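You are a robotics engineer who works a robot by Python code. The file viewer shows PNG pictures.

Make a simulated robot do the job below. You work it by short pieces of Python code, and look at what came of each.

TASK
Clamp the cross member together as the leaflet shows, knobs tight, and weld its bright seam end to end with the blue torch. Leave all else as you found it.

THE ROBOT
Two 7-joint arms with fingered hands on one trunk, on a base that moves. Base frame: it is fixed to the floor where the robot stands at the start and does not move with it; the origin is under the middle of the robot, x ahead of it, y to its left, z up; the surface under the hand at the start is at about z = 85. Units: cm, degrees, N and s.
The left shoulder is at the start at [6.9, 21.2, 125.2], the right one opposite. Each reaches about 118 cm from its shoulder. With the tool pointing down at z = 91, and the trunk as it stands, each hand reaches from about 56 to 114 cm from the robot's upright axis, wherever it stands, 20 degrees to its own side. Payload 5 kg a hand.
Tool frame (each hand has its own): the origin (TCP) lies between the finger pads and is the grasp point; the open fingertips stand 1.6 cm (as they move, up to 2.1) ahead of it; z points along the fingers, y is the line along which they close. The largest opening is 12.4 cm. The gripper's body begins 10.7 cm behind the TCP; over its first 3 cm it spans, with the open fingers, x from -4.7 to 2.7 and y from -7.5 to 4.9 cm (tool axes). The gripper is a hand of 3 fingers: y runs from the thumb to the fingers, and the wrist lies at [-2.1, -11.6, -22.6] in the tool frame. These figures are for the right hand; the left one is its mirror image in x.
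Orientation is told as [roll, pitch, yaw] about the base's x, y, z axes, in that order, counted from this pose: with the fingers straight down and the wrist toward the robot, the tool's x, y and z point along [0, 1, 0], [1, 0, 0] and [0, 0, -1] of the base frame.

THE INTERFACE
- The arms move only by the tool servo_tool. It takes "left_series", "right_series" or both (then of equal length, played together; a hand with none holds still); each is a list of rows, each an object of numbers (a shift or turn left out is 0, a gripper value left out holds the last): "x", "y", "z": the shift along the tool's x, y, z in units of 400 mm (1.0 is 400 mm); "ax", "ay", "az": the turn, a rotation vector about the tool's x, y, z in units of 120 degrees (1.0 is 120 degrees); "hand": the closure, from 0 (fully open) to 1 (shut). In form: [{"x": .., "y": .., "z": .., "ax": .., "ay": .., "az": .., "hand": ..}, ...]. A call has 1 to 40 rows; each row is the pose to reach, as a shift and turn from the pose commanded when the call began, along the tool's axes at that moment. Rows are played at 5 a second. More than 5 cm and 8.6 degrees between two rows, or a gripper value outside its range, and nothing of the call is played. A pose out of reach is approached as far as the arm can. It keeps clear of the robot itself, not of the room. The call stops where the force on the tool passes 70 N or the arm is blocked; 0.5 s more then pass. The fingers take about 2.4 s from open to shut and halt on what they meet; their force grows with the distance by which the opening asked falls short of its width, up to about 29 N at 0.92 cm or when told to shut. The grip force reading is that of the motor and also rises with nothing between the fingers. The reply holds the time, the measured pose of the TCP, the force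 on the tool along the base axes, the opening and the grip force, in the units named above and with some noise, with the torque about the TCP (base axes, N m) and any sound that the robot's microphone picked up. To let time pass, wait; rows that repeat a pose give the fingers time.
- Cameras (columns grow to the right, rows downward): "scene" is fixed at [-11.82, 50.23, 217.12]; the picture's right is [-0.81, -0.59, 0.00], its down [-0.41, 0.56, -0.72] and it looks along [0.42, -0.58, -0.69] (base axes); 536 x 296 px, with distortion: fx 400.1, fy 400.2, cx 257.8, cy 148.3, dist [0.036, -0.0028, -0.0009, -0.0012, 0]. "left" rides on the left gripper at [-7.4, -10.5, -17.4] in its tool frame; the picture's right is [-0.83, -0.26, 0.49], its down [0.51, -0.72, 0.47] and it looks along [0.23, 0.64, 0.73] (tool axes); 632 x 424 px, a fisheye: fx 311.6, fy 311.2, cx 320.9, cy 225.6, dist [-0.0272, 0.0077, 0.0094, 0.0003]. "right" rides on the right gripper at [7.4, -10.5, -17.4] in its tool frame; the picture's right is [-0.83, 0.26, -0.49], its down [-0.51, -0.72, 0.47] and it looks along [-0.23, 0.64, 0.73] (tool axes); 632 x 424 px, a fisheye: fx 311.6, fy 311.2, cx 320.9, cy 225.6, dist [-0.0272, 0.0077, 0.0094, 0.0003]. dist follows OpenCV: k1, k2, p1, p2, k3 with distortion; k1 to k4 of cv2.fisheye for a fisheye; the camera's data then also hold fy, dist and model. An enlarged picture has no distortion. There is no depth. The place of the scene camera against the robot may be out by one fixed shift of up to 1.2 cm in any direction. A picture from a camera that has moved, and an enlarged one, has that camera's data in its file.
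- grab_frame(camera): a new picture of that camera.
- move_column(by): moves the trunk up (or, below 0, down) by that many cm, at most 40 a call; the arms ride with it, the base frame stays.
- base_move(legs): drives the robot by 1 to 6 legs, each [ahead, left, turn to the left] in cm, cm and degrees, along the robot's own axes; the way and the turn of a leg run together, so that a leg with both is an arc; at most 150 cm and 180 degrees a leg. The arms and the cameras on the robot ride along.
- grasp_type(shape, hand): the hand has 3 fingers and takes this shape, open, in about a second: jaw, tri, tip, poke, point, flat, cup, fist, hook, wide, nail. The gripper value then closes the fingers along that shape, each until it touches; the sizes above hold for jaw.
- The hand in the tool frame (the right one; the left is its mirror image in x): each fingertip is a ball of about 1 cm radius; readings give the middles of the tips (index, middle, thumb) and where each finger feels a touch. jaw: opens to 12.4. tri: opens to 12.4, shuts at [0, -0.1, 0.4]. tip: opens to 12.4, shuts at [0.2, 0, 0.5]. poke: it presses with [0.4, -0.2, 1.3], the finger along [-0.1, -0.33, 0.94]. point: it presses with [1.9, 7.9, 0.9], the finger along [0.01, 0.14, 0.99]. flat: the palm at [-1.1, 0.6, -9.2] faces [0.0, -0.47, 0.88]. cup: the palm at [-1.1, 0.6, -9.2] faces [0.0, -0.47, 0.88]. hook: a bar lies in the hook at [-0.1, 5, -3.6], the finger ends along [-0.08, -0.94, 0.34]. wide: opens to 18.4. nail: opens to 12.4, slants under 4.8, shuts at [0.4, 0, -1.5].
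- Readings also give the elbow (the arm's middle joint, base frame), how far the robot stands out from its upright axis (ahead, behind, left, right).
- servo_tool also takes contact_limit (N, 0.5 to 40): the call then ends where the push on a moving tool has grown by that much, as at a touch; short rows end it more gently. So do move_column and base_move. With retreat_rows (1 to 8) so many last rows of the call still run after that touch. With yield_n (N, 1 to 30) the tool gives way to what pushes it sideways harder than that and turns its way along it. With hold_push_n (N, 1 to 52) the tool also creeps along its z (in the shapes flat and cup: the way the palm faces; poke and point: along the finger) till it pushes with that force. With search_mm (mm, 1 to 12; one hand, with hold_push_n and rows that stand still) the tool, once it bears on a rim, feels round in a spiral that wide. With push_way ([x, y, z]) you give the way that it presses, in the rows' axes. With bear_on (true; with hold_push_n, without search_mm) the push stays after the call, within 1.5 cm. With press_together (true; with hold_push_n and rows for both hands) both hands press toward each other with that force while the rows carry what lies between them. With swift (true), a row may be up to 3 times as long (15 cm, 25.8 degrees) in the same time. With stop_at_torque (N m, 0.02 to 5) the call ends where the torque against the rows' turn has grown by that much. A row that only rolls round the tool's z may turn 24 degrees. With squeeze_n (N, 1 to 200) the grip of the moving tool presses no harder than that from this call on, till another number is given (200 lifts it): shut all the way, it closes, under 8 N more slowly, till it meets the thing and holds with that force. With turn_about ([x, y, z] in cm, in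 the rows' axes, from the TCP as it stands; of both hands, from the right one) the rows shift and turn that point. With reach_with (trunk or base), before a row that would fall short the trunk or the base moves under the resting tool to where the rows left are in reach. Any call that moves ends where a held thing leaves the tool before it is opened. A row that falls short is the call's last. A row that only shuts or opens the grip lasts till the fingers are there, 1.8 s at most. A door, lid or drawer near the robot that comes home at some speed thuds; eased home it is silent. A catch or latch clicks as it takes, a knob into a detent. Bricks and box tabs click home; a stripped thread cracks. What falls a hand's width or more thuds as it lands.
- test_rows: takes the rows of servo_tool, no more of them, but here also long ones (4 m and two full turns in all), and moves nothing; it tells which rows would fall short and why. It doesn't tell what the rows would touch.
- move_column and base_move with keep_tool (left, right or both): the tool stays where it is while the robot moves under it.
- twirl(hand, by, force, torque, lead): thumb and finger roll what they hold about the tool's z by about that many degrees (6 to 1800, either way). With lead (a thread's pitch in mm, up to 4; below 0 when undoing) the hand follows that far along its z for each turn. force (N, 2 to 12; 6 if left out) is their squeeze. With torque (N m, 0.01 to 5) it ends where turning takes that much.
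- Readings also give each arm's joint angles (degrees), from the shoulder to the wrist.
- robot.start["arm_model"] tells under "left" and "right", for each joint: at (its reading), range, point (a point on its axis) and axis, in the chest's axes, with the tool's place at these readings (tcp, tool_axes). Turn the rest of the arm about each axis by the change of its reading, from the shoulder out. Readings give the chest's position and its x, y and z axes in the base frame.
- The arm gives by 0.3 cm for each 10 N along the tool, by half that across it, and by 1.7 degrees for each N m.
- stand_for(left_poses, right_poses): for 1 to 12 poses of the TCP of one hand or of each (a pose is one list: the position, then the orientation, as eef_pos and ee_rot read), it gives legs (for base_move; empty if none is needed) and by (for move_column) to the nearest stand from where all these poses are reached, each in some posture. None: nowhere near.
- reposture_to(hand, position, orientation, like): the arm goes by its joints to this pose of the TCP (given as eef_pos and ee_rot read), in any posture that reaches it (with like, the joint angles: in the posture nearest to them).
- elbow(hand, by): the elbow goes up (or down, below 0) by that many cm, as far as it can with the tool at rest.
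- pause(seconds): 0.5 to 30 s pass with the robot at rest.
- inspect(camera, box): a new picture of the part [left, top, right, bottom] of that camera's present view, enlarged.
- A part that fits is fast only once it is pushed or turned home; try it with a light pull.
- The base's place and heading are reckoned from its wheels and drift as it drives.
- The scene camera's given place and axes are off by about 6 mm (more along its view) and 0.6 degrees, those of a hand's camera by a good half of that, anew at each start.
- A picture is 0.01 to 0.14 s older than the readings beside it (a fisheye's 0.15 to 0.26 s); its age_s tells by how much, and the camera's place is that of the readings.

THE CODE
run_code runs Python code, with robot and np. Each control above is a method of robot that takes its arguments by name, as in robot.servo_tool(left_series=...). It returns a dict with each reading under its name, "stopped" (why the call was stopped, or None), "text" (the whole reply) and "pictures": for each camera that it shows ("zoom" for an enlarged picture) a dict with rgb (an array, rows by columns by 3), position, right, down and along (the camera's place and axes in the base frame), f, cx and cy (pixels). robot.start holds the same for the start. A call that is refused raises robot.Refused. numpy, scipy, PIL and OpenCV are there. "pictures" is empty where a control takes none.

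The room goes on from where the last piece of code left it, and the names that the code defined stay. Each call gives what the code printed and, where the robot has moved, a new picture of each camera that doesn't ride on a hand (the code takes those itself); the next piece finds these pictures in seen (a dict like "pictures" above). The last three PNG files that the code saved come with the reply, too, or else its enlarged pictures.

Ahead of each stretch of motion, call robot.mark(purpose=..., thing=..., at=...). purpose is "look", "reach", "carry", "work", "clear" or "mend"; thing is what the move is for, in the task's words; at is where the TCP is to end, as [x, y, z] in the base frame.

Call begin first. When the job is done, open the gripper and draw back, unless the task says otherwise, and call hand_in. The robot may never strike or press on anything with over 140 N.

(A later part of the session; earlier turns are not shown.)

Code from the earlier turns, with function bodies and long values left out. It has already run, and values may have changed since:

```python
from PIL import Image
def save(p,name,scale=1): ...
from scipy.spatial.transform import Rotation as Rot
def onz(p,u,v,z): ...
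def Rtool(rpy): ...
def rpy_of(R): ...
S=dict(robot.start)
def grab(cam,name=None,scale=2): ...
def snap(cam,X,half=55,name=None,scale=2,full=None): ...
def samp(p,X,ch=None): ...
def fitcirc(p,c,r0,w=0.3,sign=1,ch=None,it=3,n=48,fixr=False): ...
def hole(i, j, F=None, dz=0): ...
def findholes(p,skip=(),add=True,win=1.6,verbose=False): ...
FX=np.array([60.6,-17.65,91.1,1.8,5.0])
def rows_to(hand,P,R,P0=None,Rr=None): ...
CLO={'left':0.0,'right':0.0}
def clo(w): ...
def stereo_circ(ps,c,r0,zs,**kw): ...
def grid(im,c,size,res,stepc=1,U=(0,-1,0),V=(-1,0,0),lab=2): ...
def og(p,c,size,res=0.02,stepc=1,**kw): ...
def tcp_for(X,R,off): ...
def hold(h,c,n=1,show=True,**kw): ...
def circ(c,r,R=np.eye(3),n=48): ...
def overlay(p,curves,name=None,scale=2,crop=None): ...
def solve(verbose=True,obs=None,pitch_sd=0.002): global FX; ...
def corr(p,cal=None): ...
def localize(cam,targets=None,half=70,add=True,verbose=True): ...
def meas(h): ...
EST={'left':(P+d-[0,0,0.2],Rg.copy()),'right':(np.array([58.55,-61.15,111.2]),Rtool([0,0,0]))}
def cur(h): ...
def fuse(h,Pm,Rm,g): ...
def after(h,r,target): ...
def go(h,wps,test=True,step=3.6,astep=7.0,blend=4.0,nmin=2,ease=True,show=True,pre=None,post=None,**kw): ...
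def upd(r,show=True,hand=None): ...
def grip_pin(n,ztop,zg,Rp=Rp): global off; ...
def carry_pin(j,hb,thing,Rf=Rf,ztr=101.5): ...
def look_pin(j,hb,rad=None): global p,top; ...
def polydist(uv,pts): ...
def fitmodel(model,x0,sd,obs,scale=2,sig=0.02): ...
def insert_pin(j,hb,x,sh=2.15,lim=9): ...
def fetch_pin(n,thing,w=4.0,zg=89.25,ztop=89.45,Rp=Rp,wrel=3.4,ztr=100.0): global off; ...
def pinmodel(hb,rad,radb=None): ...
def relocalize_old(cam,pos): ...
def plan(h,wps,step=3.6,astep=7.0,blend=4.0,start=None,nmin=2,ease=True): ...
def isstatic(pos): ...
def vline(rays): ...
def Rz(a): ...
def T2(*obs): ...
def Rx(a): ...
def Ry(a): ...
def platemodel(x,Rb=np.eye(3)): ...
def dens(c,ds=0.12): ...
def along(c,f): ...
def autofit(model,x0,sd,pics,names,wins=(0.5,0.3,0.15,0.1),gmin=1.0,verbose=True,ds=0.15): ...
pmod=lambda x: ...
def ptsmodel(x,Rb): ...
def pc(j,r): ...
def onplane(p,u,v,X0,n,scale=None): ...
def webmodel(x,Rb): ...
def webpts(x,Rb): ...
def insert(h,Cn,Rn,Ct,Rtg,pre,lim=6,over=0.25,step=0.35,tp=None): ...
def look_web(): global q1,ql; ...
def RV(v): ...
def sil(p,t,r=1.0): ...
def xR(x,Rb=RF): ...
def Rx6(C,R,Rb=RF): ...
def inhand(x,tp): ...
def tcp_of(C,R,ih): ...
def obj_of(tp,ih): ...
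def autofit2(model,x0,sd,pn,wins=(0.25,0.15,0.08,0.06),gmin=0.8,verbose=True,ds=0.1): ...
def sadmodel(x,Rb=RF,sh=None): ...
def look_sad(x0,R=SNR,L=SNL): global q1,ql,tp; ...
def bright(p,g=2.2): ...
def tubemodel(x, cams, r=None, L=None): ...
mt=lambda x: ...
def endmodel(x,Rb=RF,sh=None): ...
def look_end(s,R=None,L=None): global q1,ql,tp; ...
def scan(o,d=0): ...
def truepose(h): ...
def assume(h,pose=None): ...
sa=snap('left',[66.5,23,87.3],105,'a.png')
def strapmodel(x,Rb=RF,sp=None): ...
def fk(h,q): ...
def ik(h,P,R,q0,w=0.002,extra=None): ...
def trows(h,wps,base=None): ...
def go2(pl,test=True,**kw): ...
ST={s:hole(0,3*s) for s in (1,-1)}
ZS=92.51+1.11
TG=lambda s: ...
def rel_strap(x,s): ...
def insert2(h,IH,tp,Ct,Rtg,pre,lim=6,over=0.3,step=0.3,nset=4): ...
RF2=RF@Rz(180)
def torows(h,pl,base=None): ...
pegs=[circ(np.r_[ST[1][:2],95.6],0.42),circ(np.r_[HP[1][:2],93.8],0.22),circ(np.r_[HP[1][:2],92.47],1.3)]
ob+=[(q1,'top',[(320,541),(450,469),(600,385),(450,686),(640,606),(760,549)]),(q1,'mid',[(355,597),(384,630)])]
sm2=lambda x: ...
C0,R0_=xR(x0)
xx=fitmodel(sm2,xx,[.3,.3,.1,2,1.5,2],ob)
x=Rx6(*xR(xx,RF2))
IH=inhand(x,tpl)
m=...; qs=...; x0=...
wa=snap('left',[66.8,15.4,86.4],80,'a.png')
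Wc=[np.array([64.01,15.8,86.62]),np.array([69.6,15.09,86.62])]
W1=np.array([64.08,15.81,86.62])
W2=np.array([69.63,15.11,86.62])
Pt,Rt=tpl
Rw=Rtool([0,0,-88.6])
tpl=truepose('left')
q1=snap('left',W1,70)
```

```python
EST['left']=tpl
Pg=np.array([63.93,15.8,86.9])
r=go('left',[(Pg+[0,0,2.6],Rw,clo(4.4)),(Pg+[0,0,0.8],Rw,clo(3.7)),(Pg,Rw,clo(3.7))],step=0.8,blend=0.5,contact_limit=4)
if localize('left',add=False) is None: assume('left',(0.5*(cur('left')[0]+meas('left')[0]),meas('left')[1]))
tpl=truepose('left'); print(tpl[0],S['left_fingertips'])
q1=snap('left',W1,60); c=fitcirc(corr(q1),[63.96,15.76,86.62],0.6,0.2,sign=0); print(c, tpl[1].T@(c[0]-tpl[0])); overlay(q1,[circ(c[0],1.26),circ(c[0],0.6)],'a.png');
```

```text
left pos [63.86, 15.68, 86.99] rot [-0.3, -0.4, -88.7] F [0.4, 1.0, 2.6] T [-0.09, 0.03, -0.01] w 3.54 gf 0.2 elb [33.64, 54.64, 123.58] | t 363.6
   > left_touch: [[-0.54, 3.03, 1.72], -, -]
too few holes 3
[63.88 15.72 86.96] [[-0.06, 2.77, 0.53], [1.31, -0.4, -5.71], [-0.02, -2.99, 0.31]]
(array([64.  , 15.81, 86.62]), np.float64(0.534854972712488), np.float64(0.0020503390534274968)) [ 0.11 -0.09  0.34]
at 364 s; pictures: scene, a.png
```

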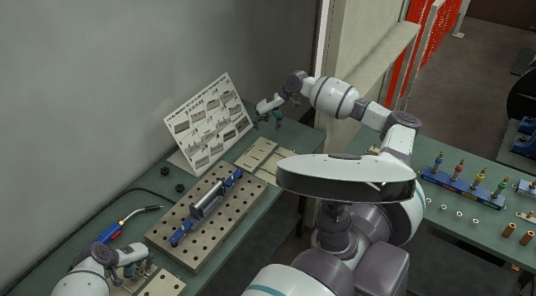

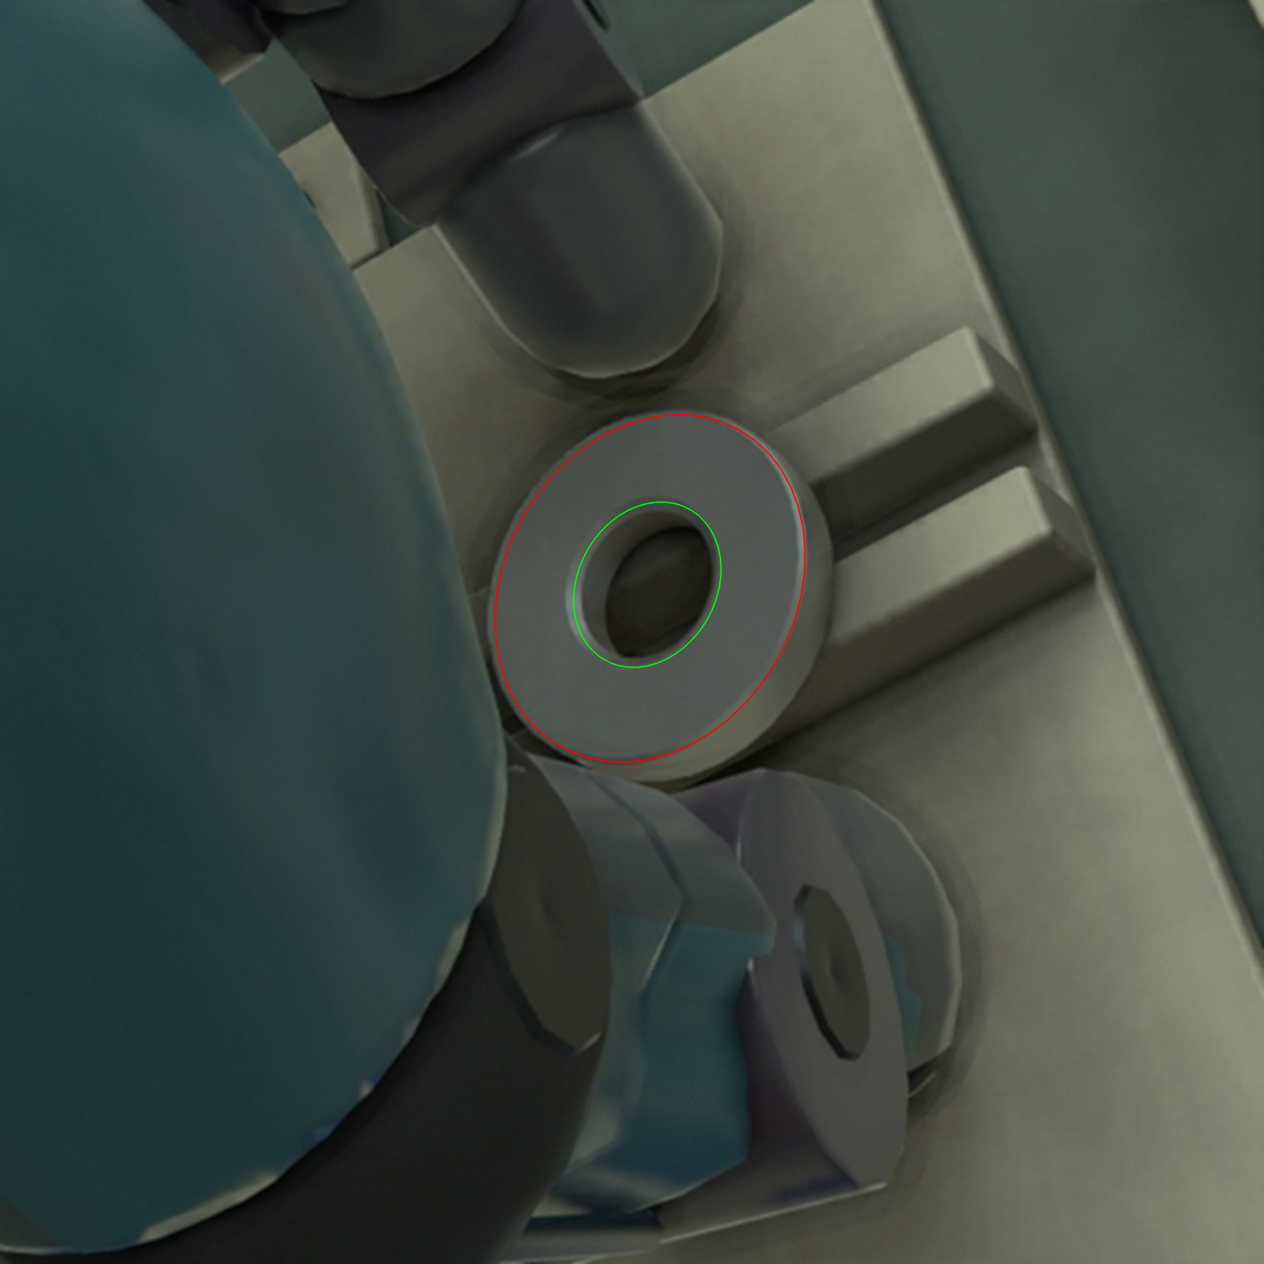

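```python
EST['left']=(tpl[0]-[0,0,0.06],tpl[1])
Rw2=Rx(-2.5)@tpl[1]
r=go('left',[(tpl[0]+[0.05,0.06,-0.03],Rw2,clo(3.4))],ease=1,post=[clo(3.0),1,1,1,1],squeeze_n=8)
assume('left',(0.5*(cur('left')[0]+meas('left')[0]),meas('left')[1])); tpl=truepose('left'); print(tpl[0],S['left_fingertips'])
q1=snap('left',W1,60,'a.png')
```

```text
left pos [63.78, 15.76, 86.98] rot [-0.3, -2.5, -88.5] F [0.02, 1.07, 3.18] T [0.04, 0.02, 0.02] w 2.5 gf 8.4 elb [33.21, 54.73, 122.75] | t 365.7
   > left_touch: [[-0.04, 1.13, 0.4], -, [0.01, -1.57, 0.69]]
[63.83 15.77 86.96] [[-0.26, 1.91, 0.37], [1.33, -0.5, -7.0], [0.04, -2.07, 0.28]]
at 366 s; pictures: scene, a.png
```

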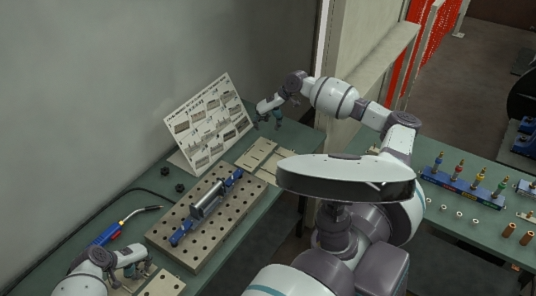

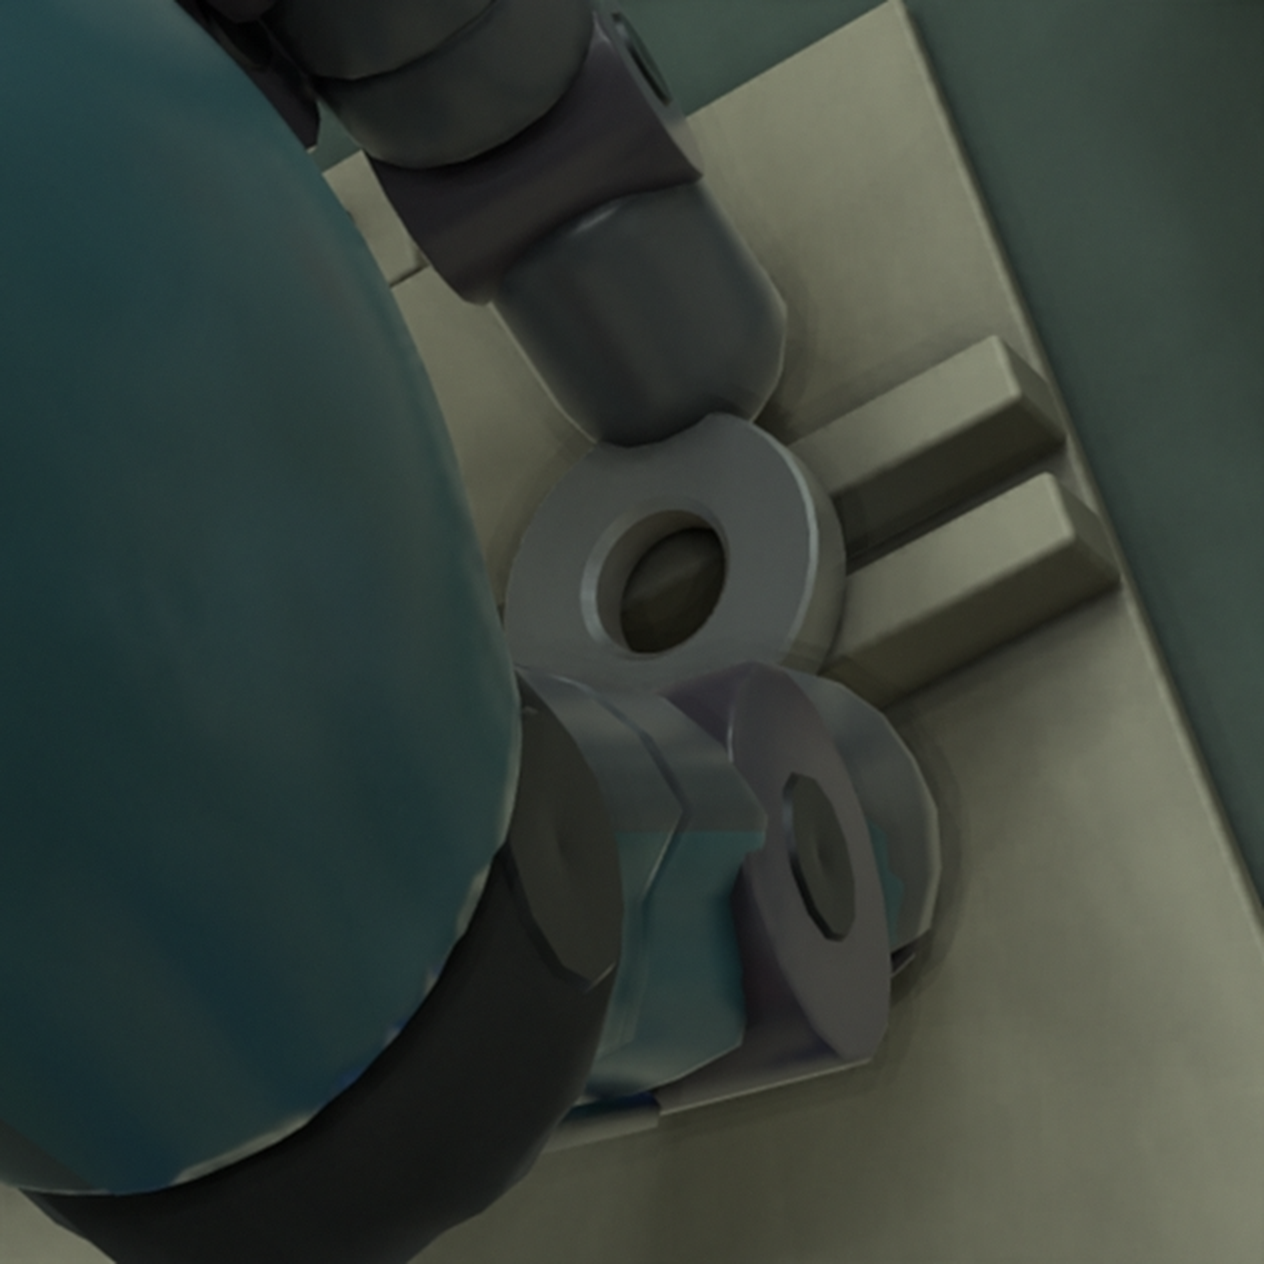

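```python
EST['left']=tpl; Pt,Rt=tpl
def wmodel(x,Rb=np.eye(3)):
    R=Rot.from_rotvec(np.radians([x[3],x[4],0])).as_matrix()@Rb; c=np.array(x[:3])
    return dict(out=circ(c,1.25,R),inn=circ(c-R[:,2]*0.06,0.55,R),ch=circ(c,0.63,R),innb=circ(c-R[:,2]*0.42,0.55,R),outb=circ(c-R[:,2]*0.42,1.3,R))
c=fitcirc(corr(q1),[64,15.8,86.58],0.55,0.15,sign=0); print(c)
IH=(Rt.T@(np.r_[c[0][:2],86.62]-Pt),Rt.T); print(IH[0])
Ph,Rh=tcp_of(np.r_[ST[-1][:2],96.6],Rz(80),IH); print(Ph,rpy_of(Rh))
robot.mark(purpose='carry',thing='first washer',at=[float(Ph[0]),float(Ph[1]),94.9])
r=go('left',[(Pt+[0,0,1.6],Rt)],step=0.5,ease=1)
q1=snap('left',W1+[0,0,1.6],60,'c.png')
ok=r['stopped'] is None and 2.0<S['left_gripper_width']<2.8; print(ok)
```

```text
(array([63.93, 15.76, 86.58]), np.float64(0.5311518274974809), np.float64(0.0014239704075961201))
[ 0.1  -0.01  0.34]
[ 61.27 -32.77  96.94] [-0.3 -2.5 -8.5]
left pos [63.89, 15.73, 88.48] rot [-0.3, -2.6, -88.5] F [0.2, -1.0, 0.4] T [-0.02, -0.03, -0.02] w 2.36 gf 3.5 elb [33.21, 54.98, 123.83] | t 367.0
   > left_touch: [[0.12, 1.25, 0.51], -, [0.24, -1.19, 0.43]]
True
at 367 s; pictures: scene, c.png
```

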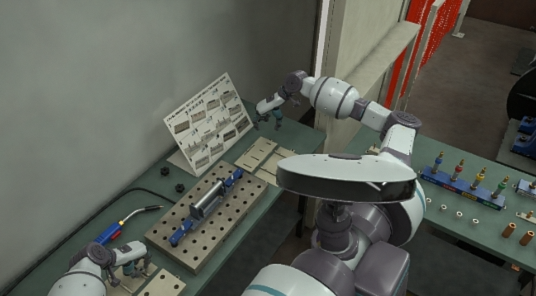

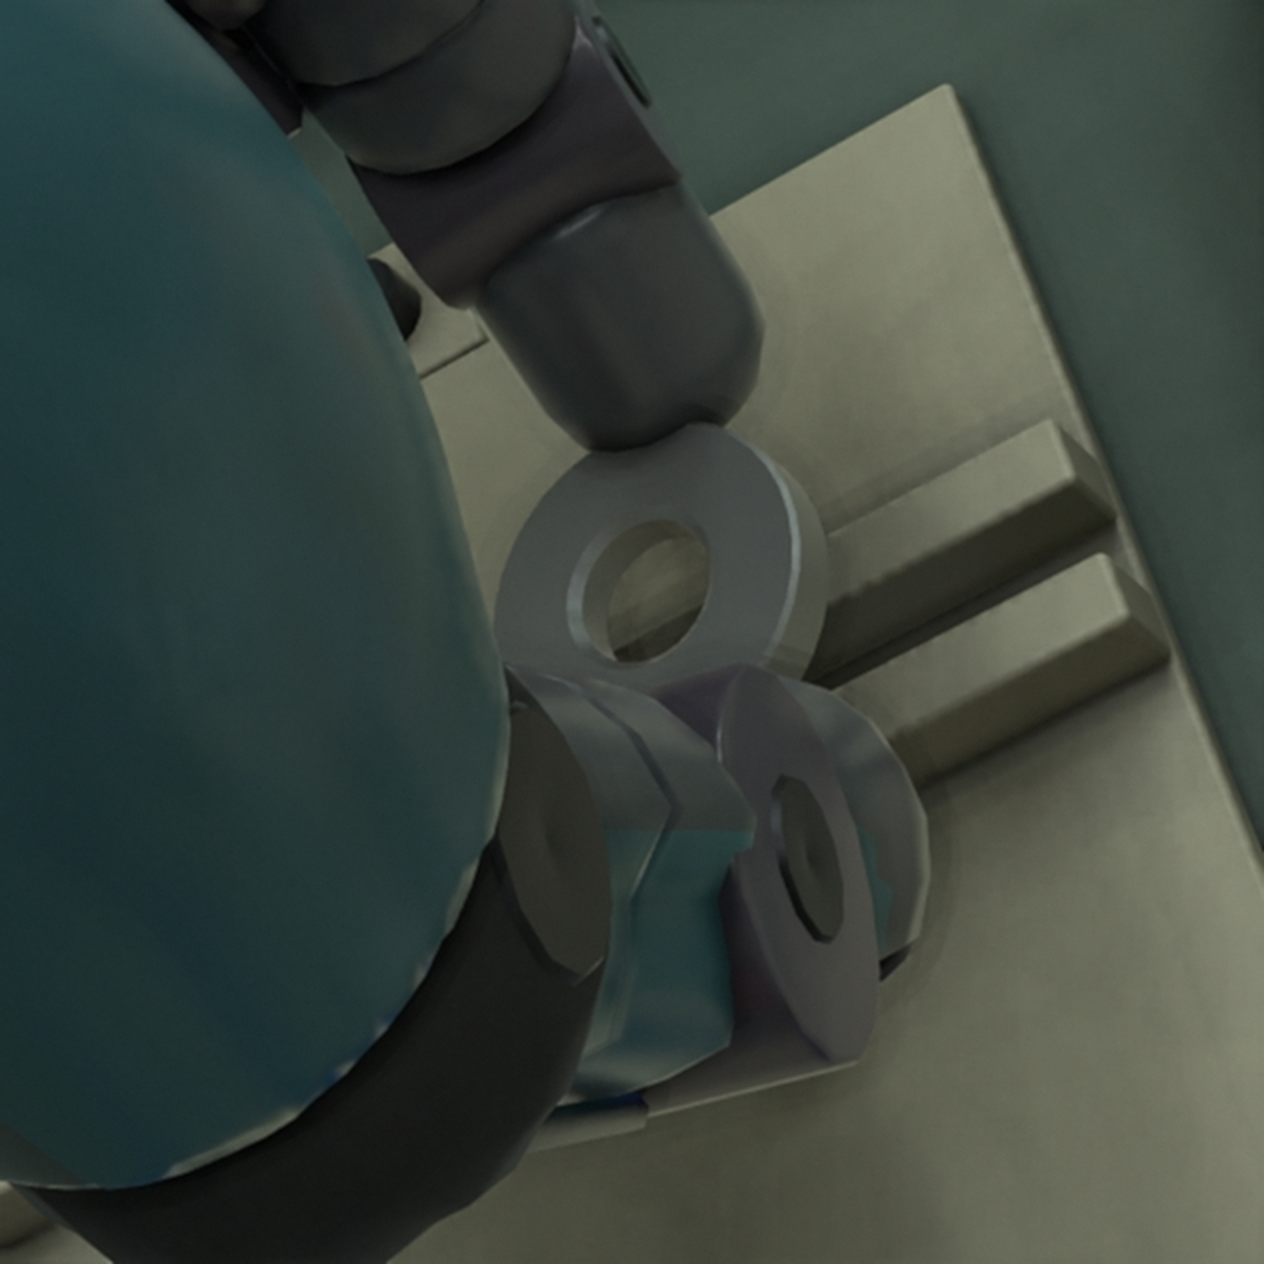

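```python
r=go('left',[(Pt+[0,0,8],Rz(8)@Rt),([63,2,103],Rz(35)@Rt),([61.5,-27,103.8],Rz(72)@Rt),(Ph+[0,0,3.5],Rh),(Ph,Rh)],step=2.7,blend=3)
localize('right',add=False); localize('left',targets=TG(-1),half=55,add=False); tpl=truepose('left'); C0=tpl[0]+tpl[1]@IH[0]; print(C0)
q1=snap('left',C0,50); qr=snap('right',C0+[0,0,-0.7],25); m=wmodel(np.r_[C0,0,0]); stud=[circ(np.r_[ST[-1][:2],95.6],0.42)]
overlay(bright(q1,1.5),[m['out'],m['inn']]+stud,'a.png'); overlay(bright(qr,1.5),[m['out'],m['inn']]+stud,'b.png');
```

```text
left pos [63.19, 4.17, 101.68] rot [-0.8, -2.5, -57.2] F [0.7, 0.5, -0.4] T [0.02, -0.01, 0.01] w 0.8 gf 0.1 elb [36.51, 53.79, 130.73] | t 369.4
   > stopped in row 10 (left hand): the held thing left the tool; the commanded pose is now the measured one
localized right 31 holes; dev [-0.02 -0.07 -0.11 -0.17  0.06 -0.06] err 0.014
localized left 53 holes; dev [ 0.15 -0.2  -0.02 -0.18  0.02 -0.08] err 0.006
[ 63.38   4.34 101.51]
at 370 s; pictures: scene, a.png, b.png
```

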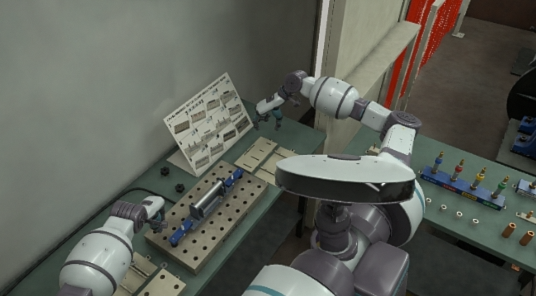

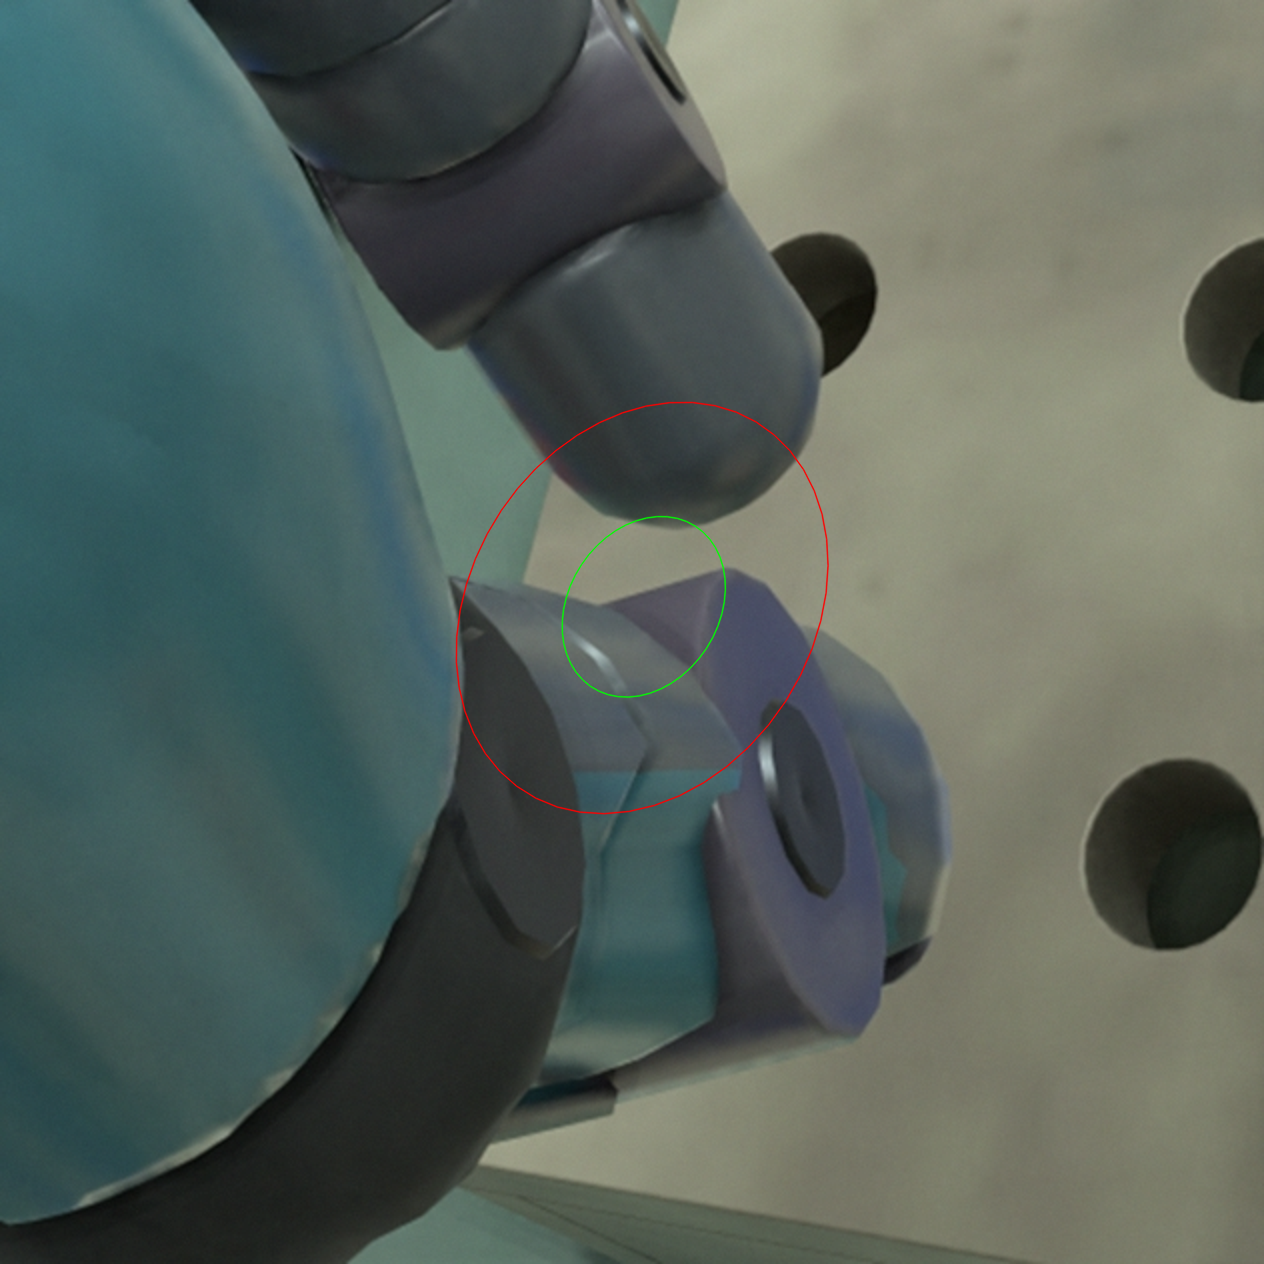

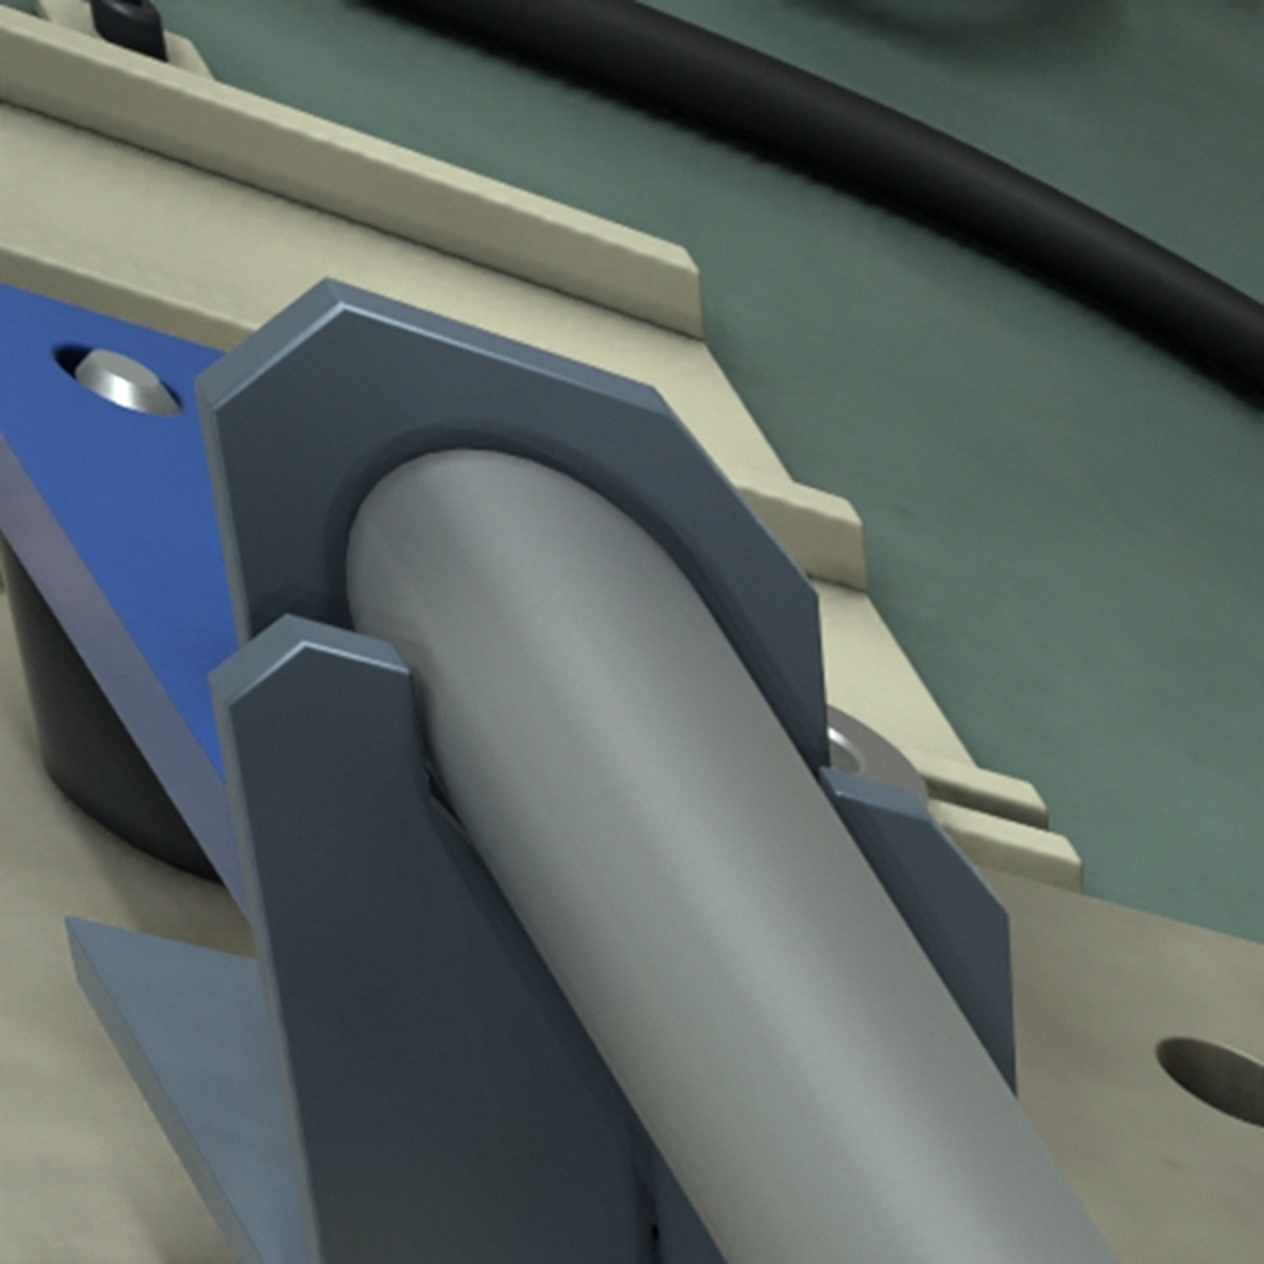

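```python
print(r['text'])
grab('left','a.png'); snap('scene',[65,10,86],60,'b.png',2.5); snap('left',[66,12,86],120,'c.png');
```

```text
clock: 369.4
left_eef_pos: [63.19, 4.17, 101.68]
left_ee_rot: [-0.8, -2.5, -57.2]
left_wrist_force: [0.7, 0.5, -0.4]
left_ft_torque: [0.02, -0.01, 0.01]
left_gripper_width: 0.8
left_grasp_force: 0.1
left_shape: tip
left_fingertips: [[-0.29, 1.49, 0.63], [1.35, -0.48, -5.66], [0.06, -1.54, 0.36]]
left_joint angles: [92.2, 46.9, -95.2, 110.6, 74.3, -42.3, 10.7]
left_elbow: [36.51, 53.79, 130.73]
right_eef_pos: [62.03, -58.91, 102.07]
right_ee_rot: [0.2, 0.0, 35.0]
right_wrist_force: [-0.3, -0.2, 1.4]
right_ft_torque: [-0.03, 0.02, -0.01]
right_gripper_width: 5.94
right_grasp_force: 0.0
right_shape: tip
right_fingertips: [[-0.02, 4.08, 0.48], [-1.2, -0.44, -5.73], [0.04, -4.18, 0.36]]
right_joint angles: [26.8, 71.0, -11.4, 88.9, 92.7, -64.2, -36.3]
right_elbow: [9.63, -66.33, 121.66]
left joints allow a turn about the tool's z of: [180.0, -150.0]
trunk travel left (down, up): [-54.7, 1.6]
robot x, y, heading: [-0.26, 0.09, 0.0]
stands out: [68.5, 26.0, 61.9, 77.9]
chest position: [-0.28, 0.21, 136.85]
chest axes: [[0.9829, -0.0002, -0.1842], [-0.0001, 1.0, -0.0015], [0.1842, 0.0015, 0.9829]]
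stopped in row 10 (left hand): the held thing left the tool; the commanded pose is now the measured one
at 370 s; pictures: a.png, b.png, c.png
```

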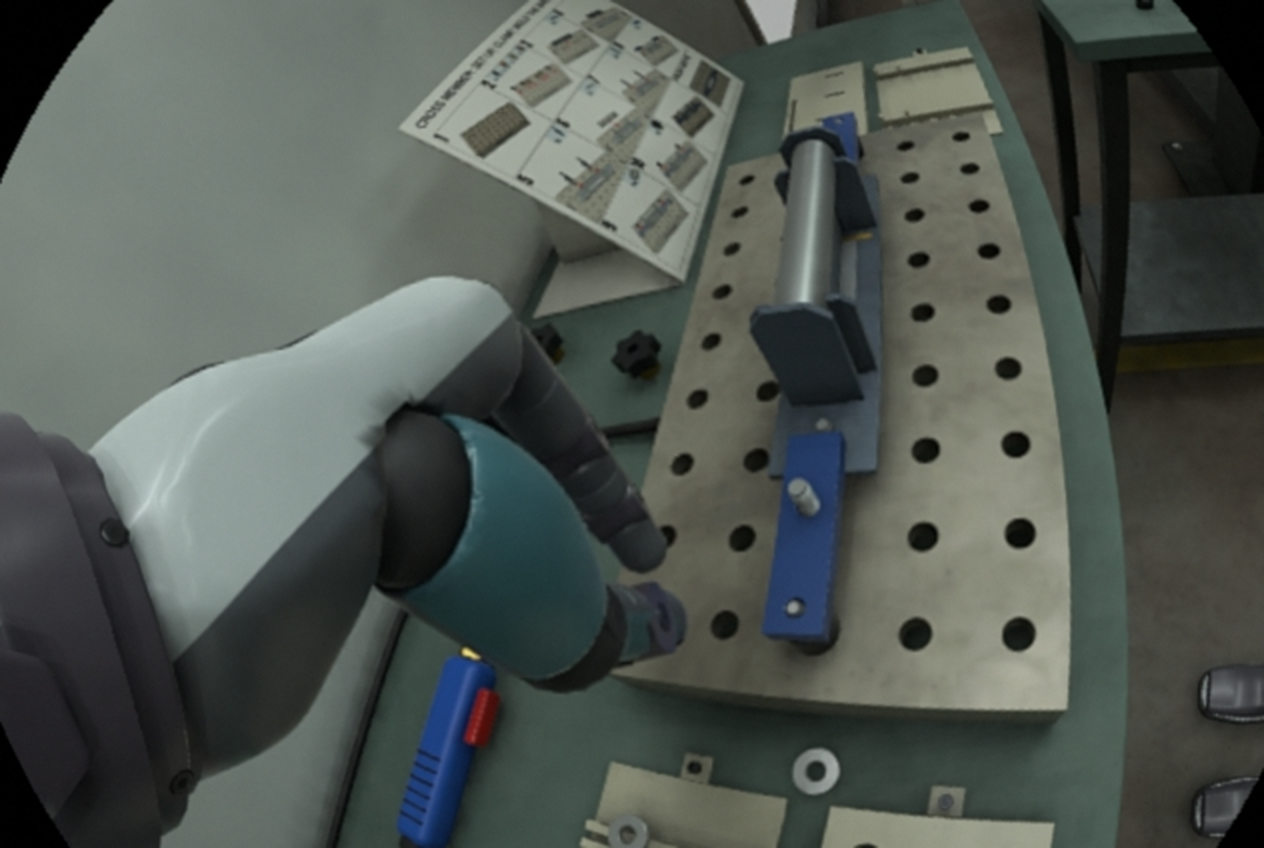

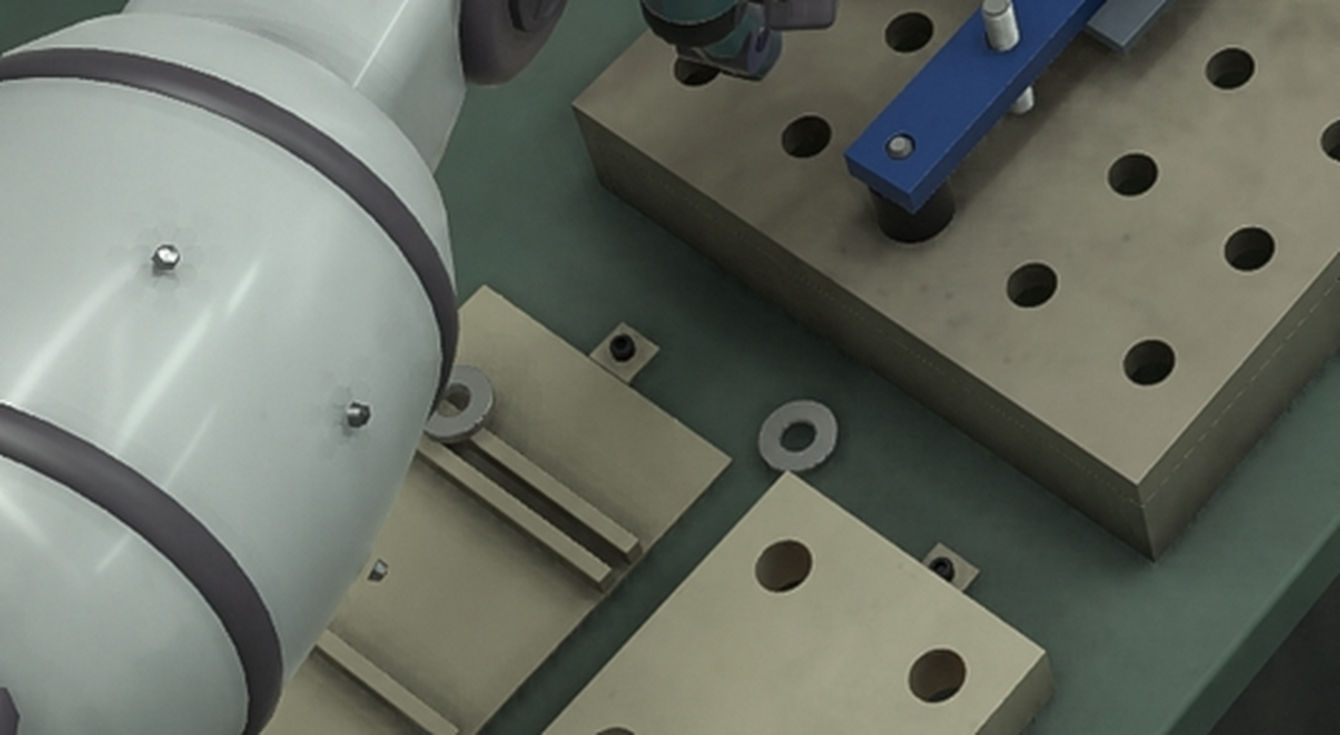

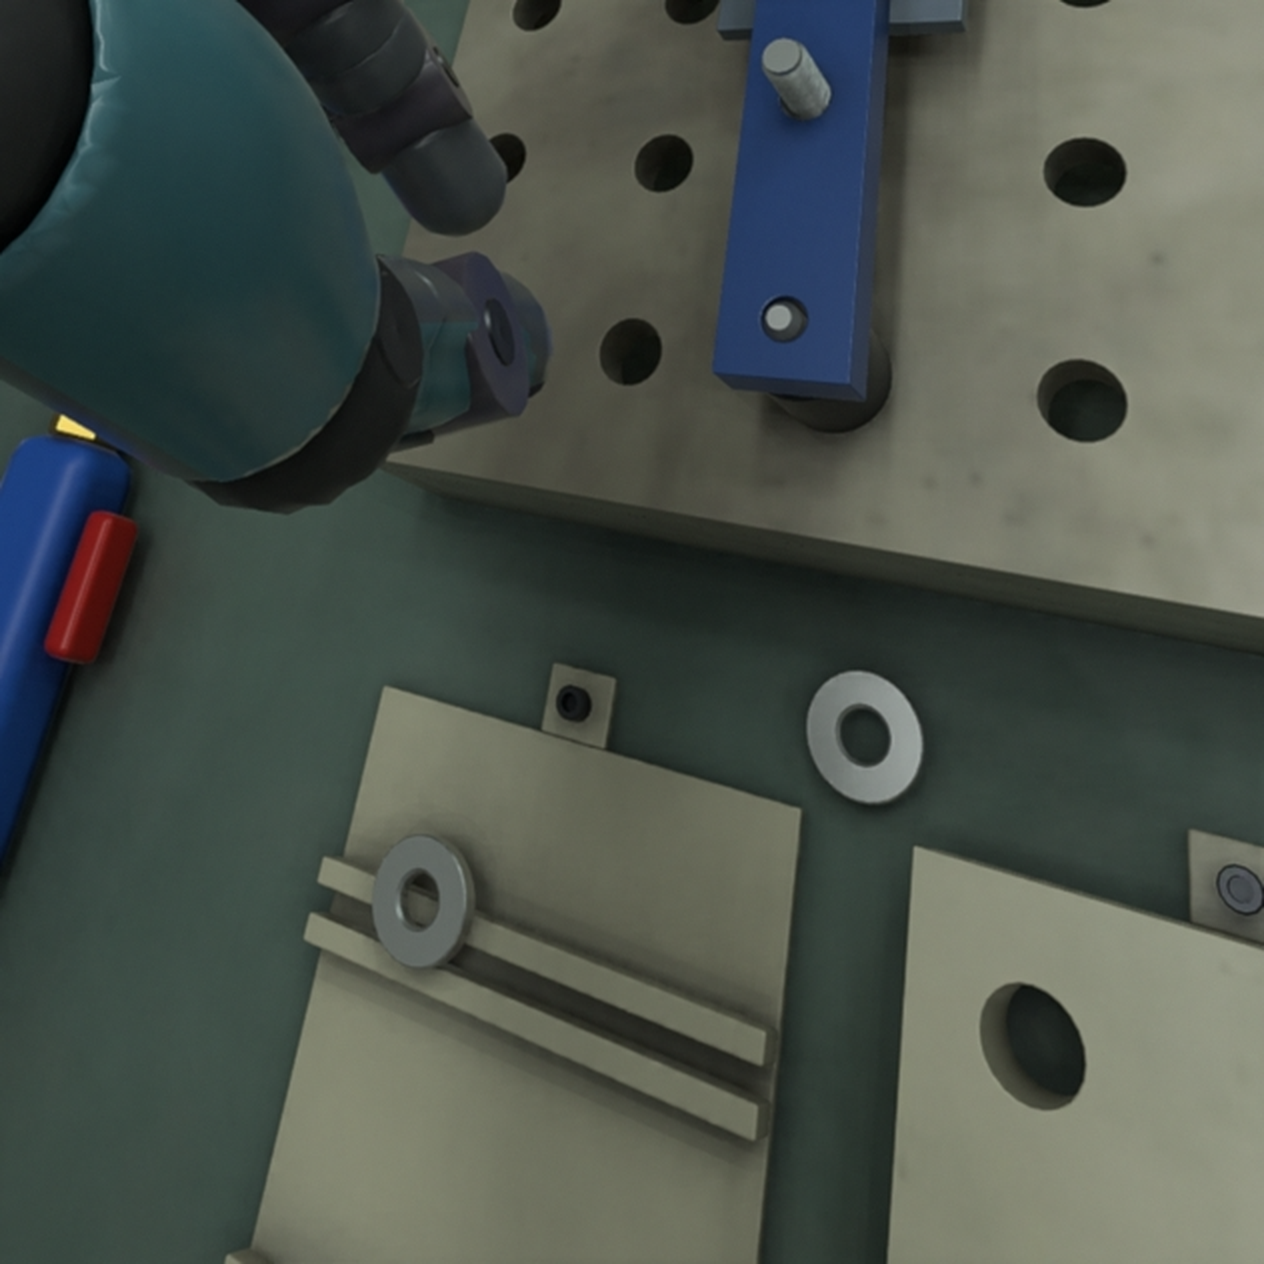

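```python
localize('left',add=False); tpl=truepose('left'); print(tpl[0],rpy_of(tpl[1]))
qa=snap('left',[66,12,86],120); qs=snap('scene',[65,10,86],60)
print('washer',T2((qa,864,736),(qs,798,436)),'rack corner',T2((qa,916,846),(qs,787,471)),'tray',T2((qa,802,810),(qs,731,460)),'fix',onz(corr(qa),1264/2,619/2,FX[2]),onz(corr(qa),400/2,464/2,FX[2]))
qb=snap('left',[60,9.4,85.4],45,'a.png'); c=fitcirc(corr(qb),[60.0,9.4,85.45],1.27,0.5,sign=-1); print(c)
Image.fromarray(og(qa,[61,10,85.45],(12,16),0.015)).save('b.png')
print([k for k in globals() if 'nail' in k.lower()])
```

```text
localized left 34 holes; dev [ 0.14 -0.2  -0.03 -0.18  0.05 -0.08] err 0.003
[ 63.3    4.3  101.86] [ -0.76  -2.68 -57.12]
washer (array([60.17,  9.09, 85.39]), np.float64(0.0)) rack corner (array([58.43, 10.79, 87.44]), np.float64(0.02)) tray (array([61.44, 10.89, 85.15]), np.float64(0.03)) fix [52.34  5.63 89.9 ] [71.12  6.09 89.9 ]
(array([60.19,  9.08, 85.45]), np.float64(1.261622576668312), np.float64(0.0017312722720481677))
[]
at 370 s; pictures: a.png, b.png
```

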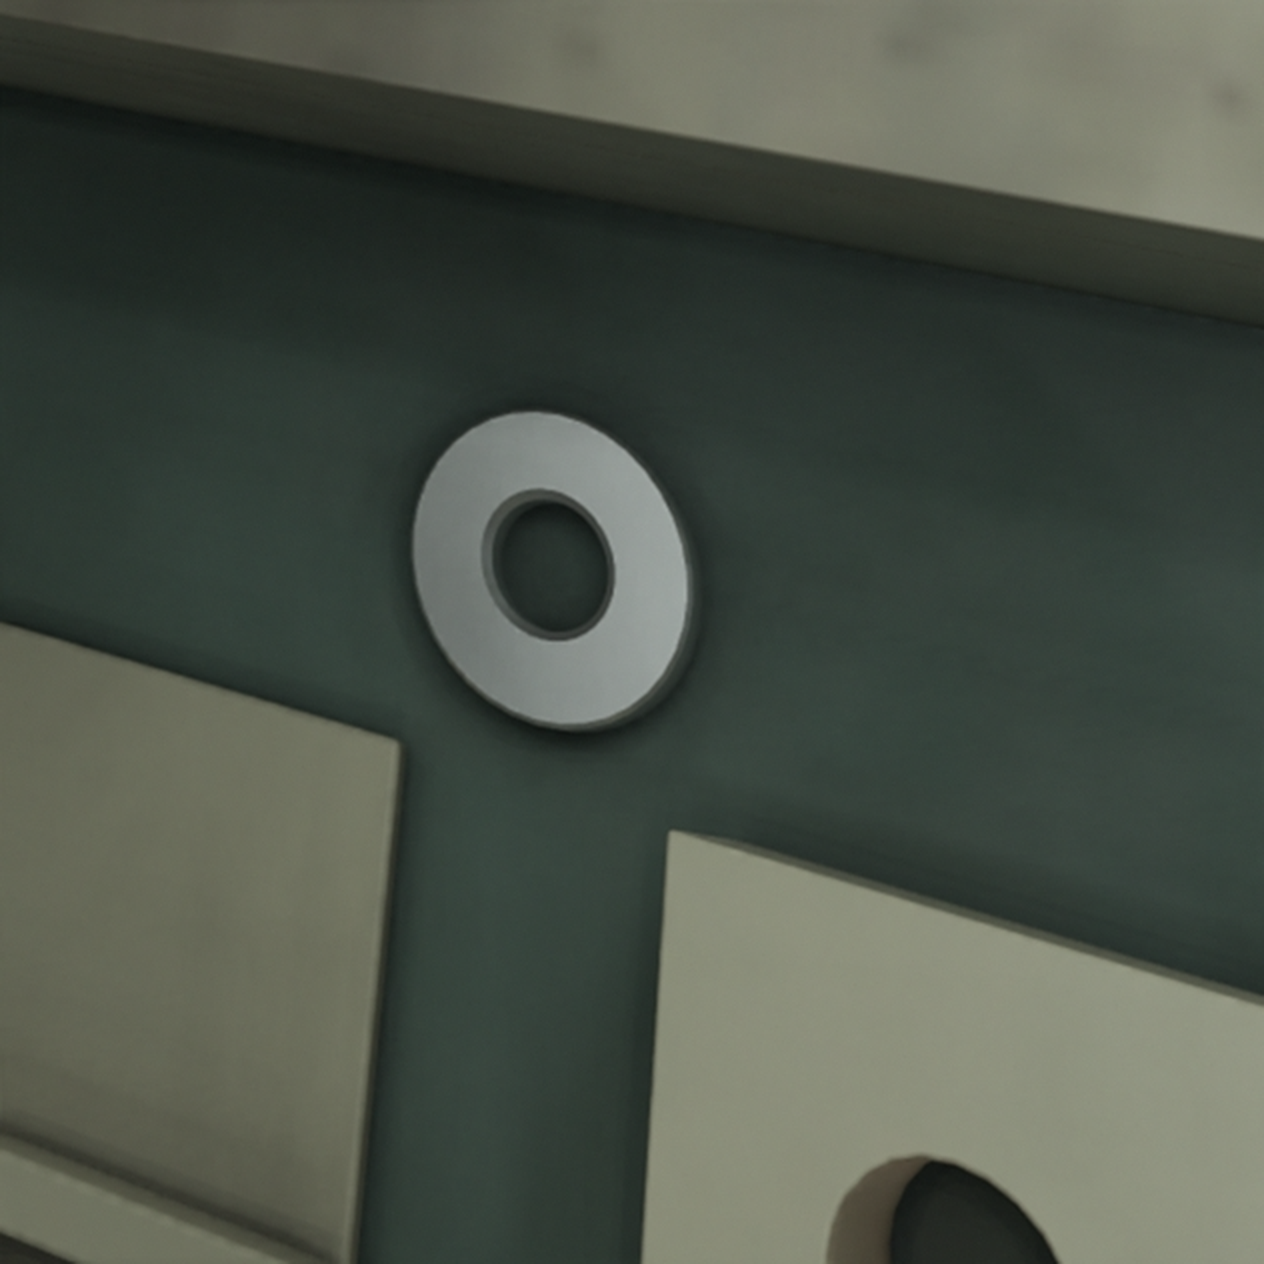

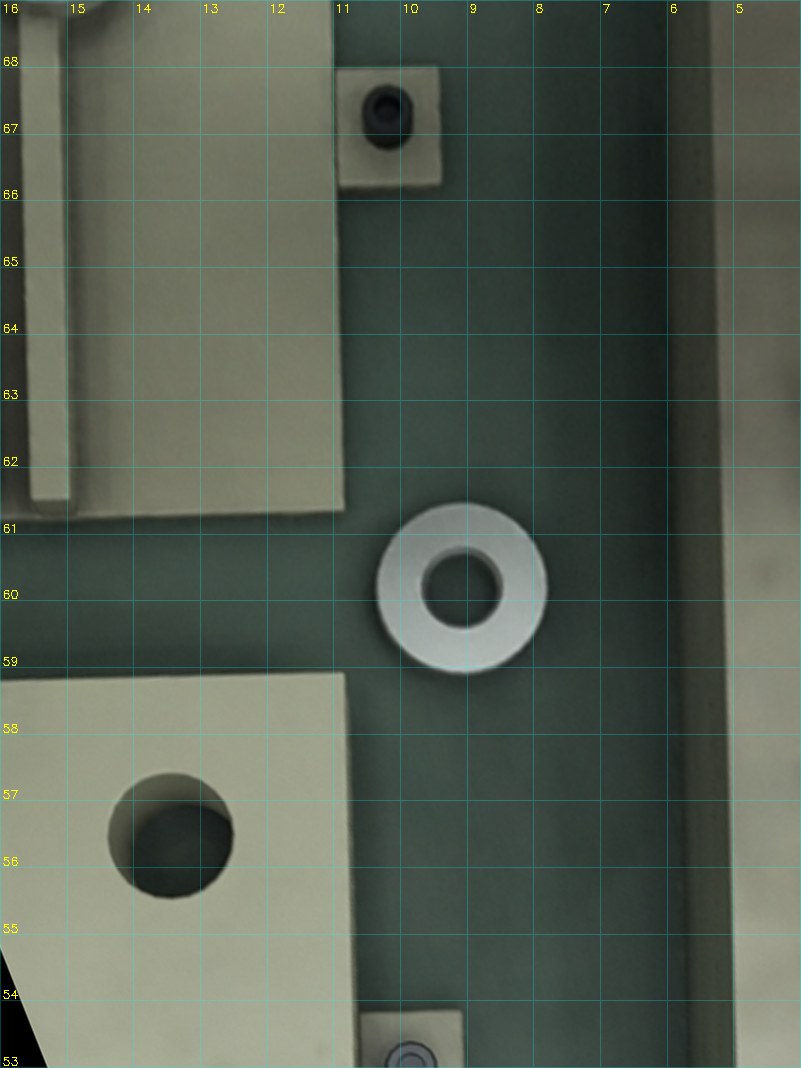

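```python
W1=np.array([60.18,9.08,85.42])
robot.mark(purpose='mend',thing='dropped washer',at=[60.2,9.35,85.0])
r=upd(robot.grasp_type(shape='nail',hand='left'),hand='left'); CLO['left']=0.0
EST['left']=tpl
Rn_=Rtool([0,0,9]); Pg=tcp_for(W1,Rn_,[-0.3,0,0])
r=go('left',[(Pg+[0.8,0,11],[0,0,-8],clo(4.6)),(Pg+[0,0,6],Rn_,clo(3.6)),(Pg+[0,0,2.0],Rn_,clo(3.6))],step=1.6,astep=6,blend=2)
if localize('left',targets=TG(1),half=55,add=False) is None: assume('left',(0.5*(cur('left')[0]+meas('left')[0]),meas('left')[1]))
tpl=truepose('left'); print(tpl[0],rpy_of(tpl[1]),S['left_fingertips'])
q1=snap('left',W1+[0,0,1],80); overlay(bright(q1,1.5),[circ(W1,1.26)],'a.png'); snap('scene',W1+[0,0,2],22,'b.png',2.5);
```

```text
left pos [63.2, 3.95, 101.67] rot [-0.8, -2.4, -57.1] F [0.1, 0.0, -0.2] T [-0.01, 0.01, -0.03] w 11.26 gf 0.0 elb [36.52, 53.73, 131.22] | t 370.5
left pos [60.07, 9.12, 87.26] rot [0.3, 0.3, 8.5] F [-0.1, 0.4, 0.0] T [0.0, 0.03, 0.02] w 3.61 gf 0.1 elb [35.46, 50.55, 119.4] | t 374.3
localized left 9 holes; dev [-0.09 -0.16 -0.08 -0.09 -0.05 -0.01] err 0.004
[59.99  9.22 87.39] [0.25 0.21 8.51] [[-0.42, 2.83, -1.53], [1.35, -0.48, -5.66], [-0.3, -2.91, -1.65]]
at 374 s; pictures: scene, a.png, b.png
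```

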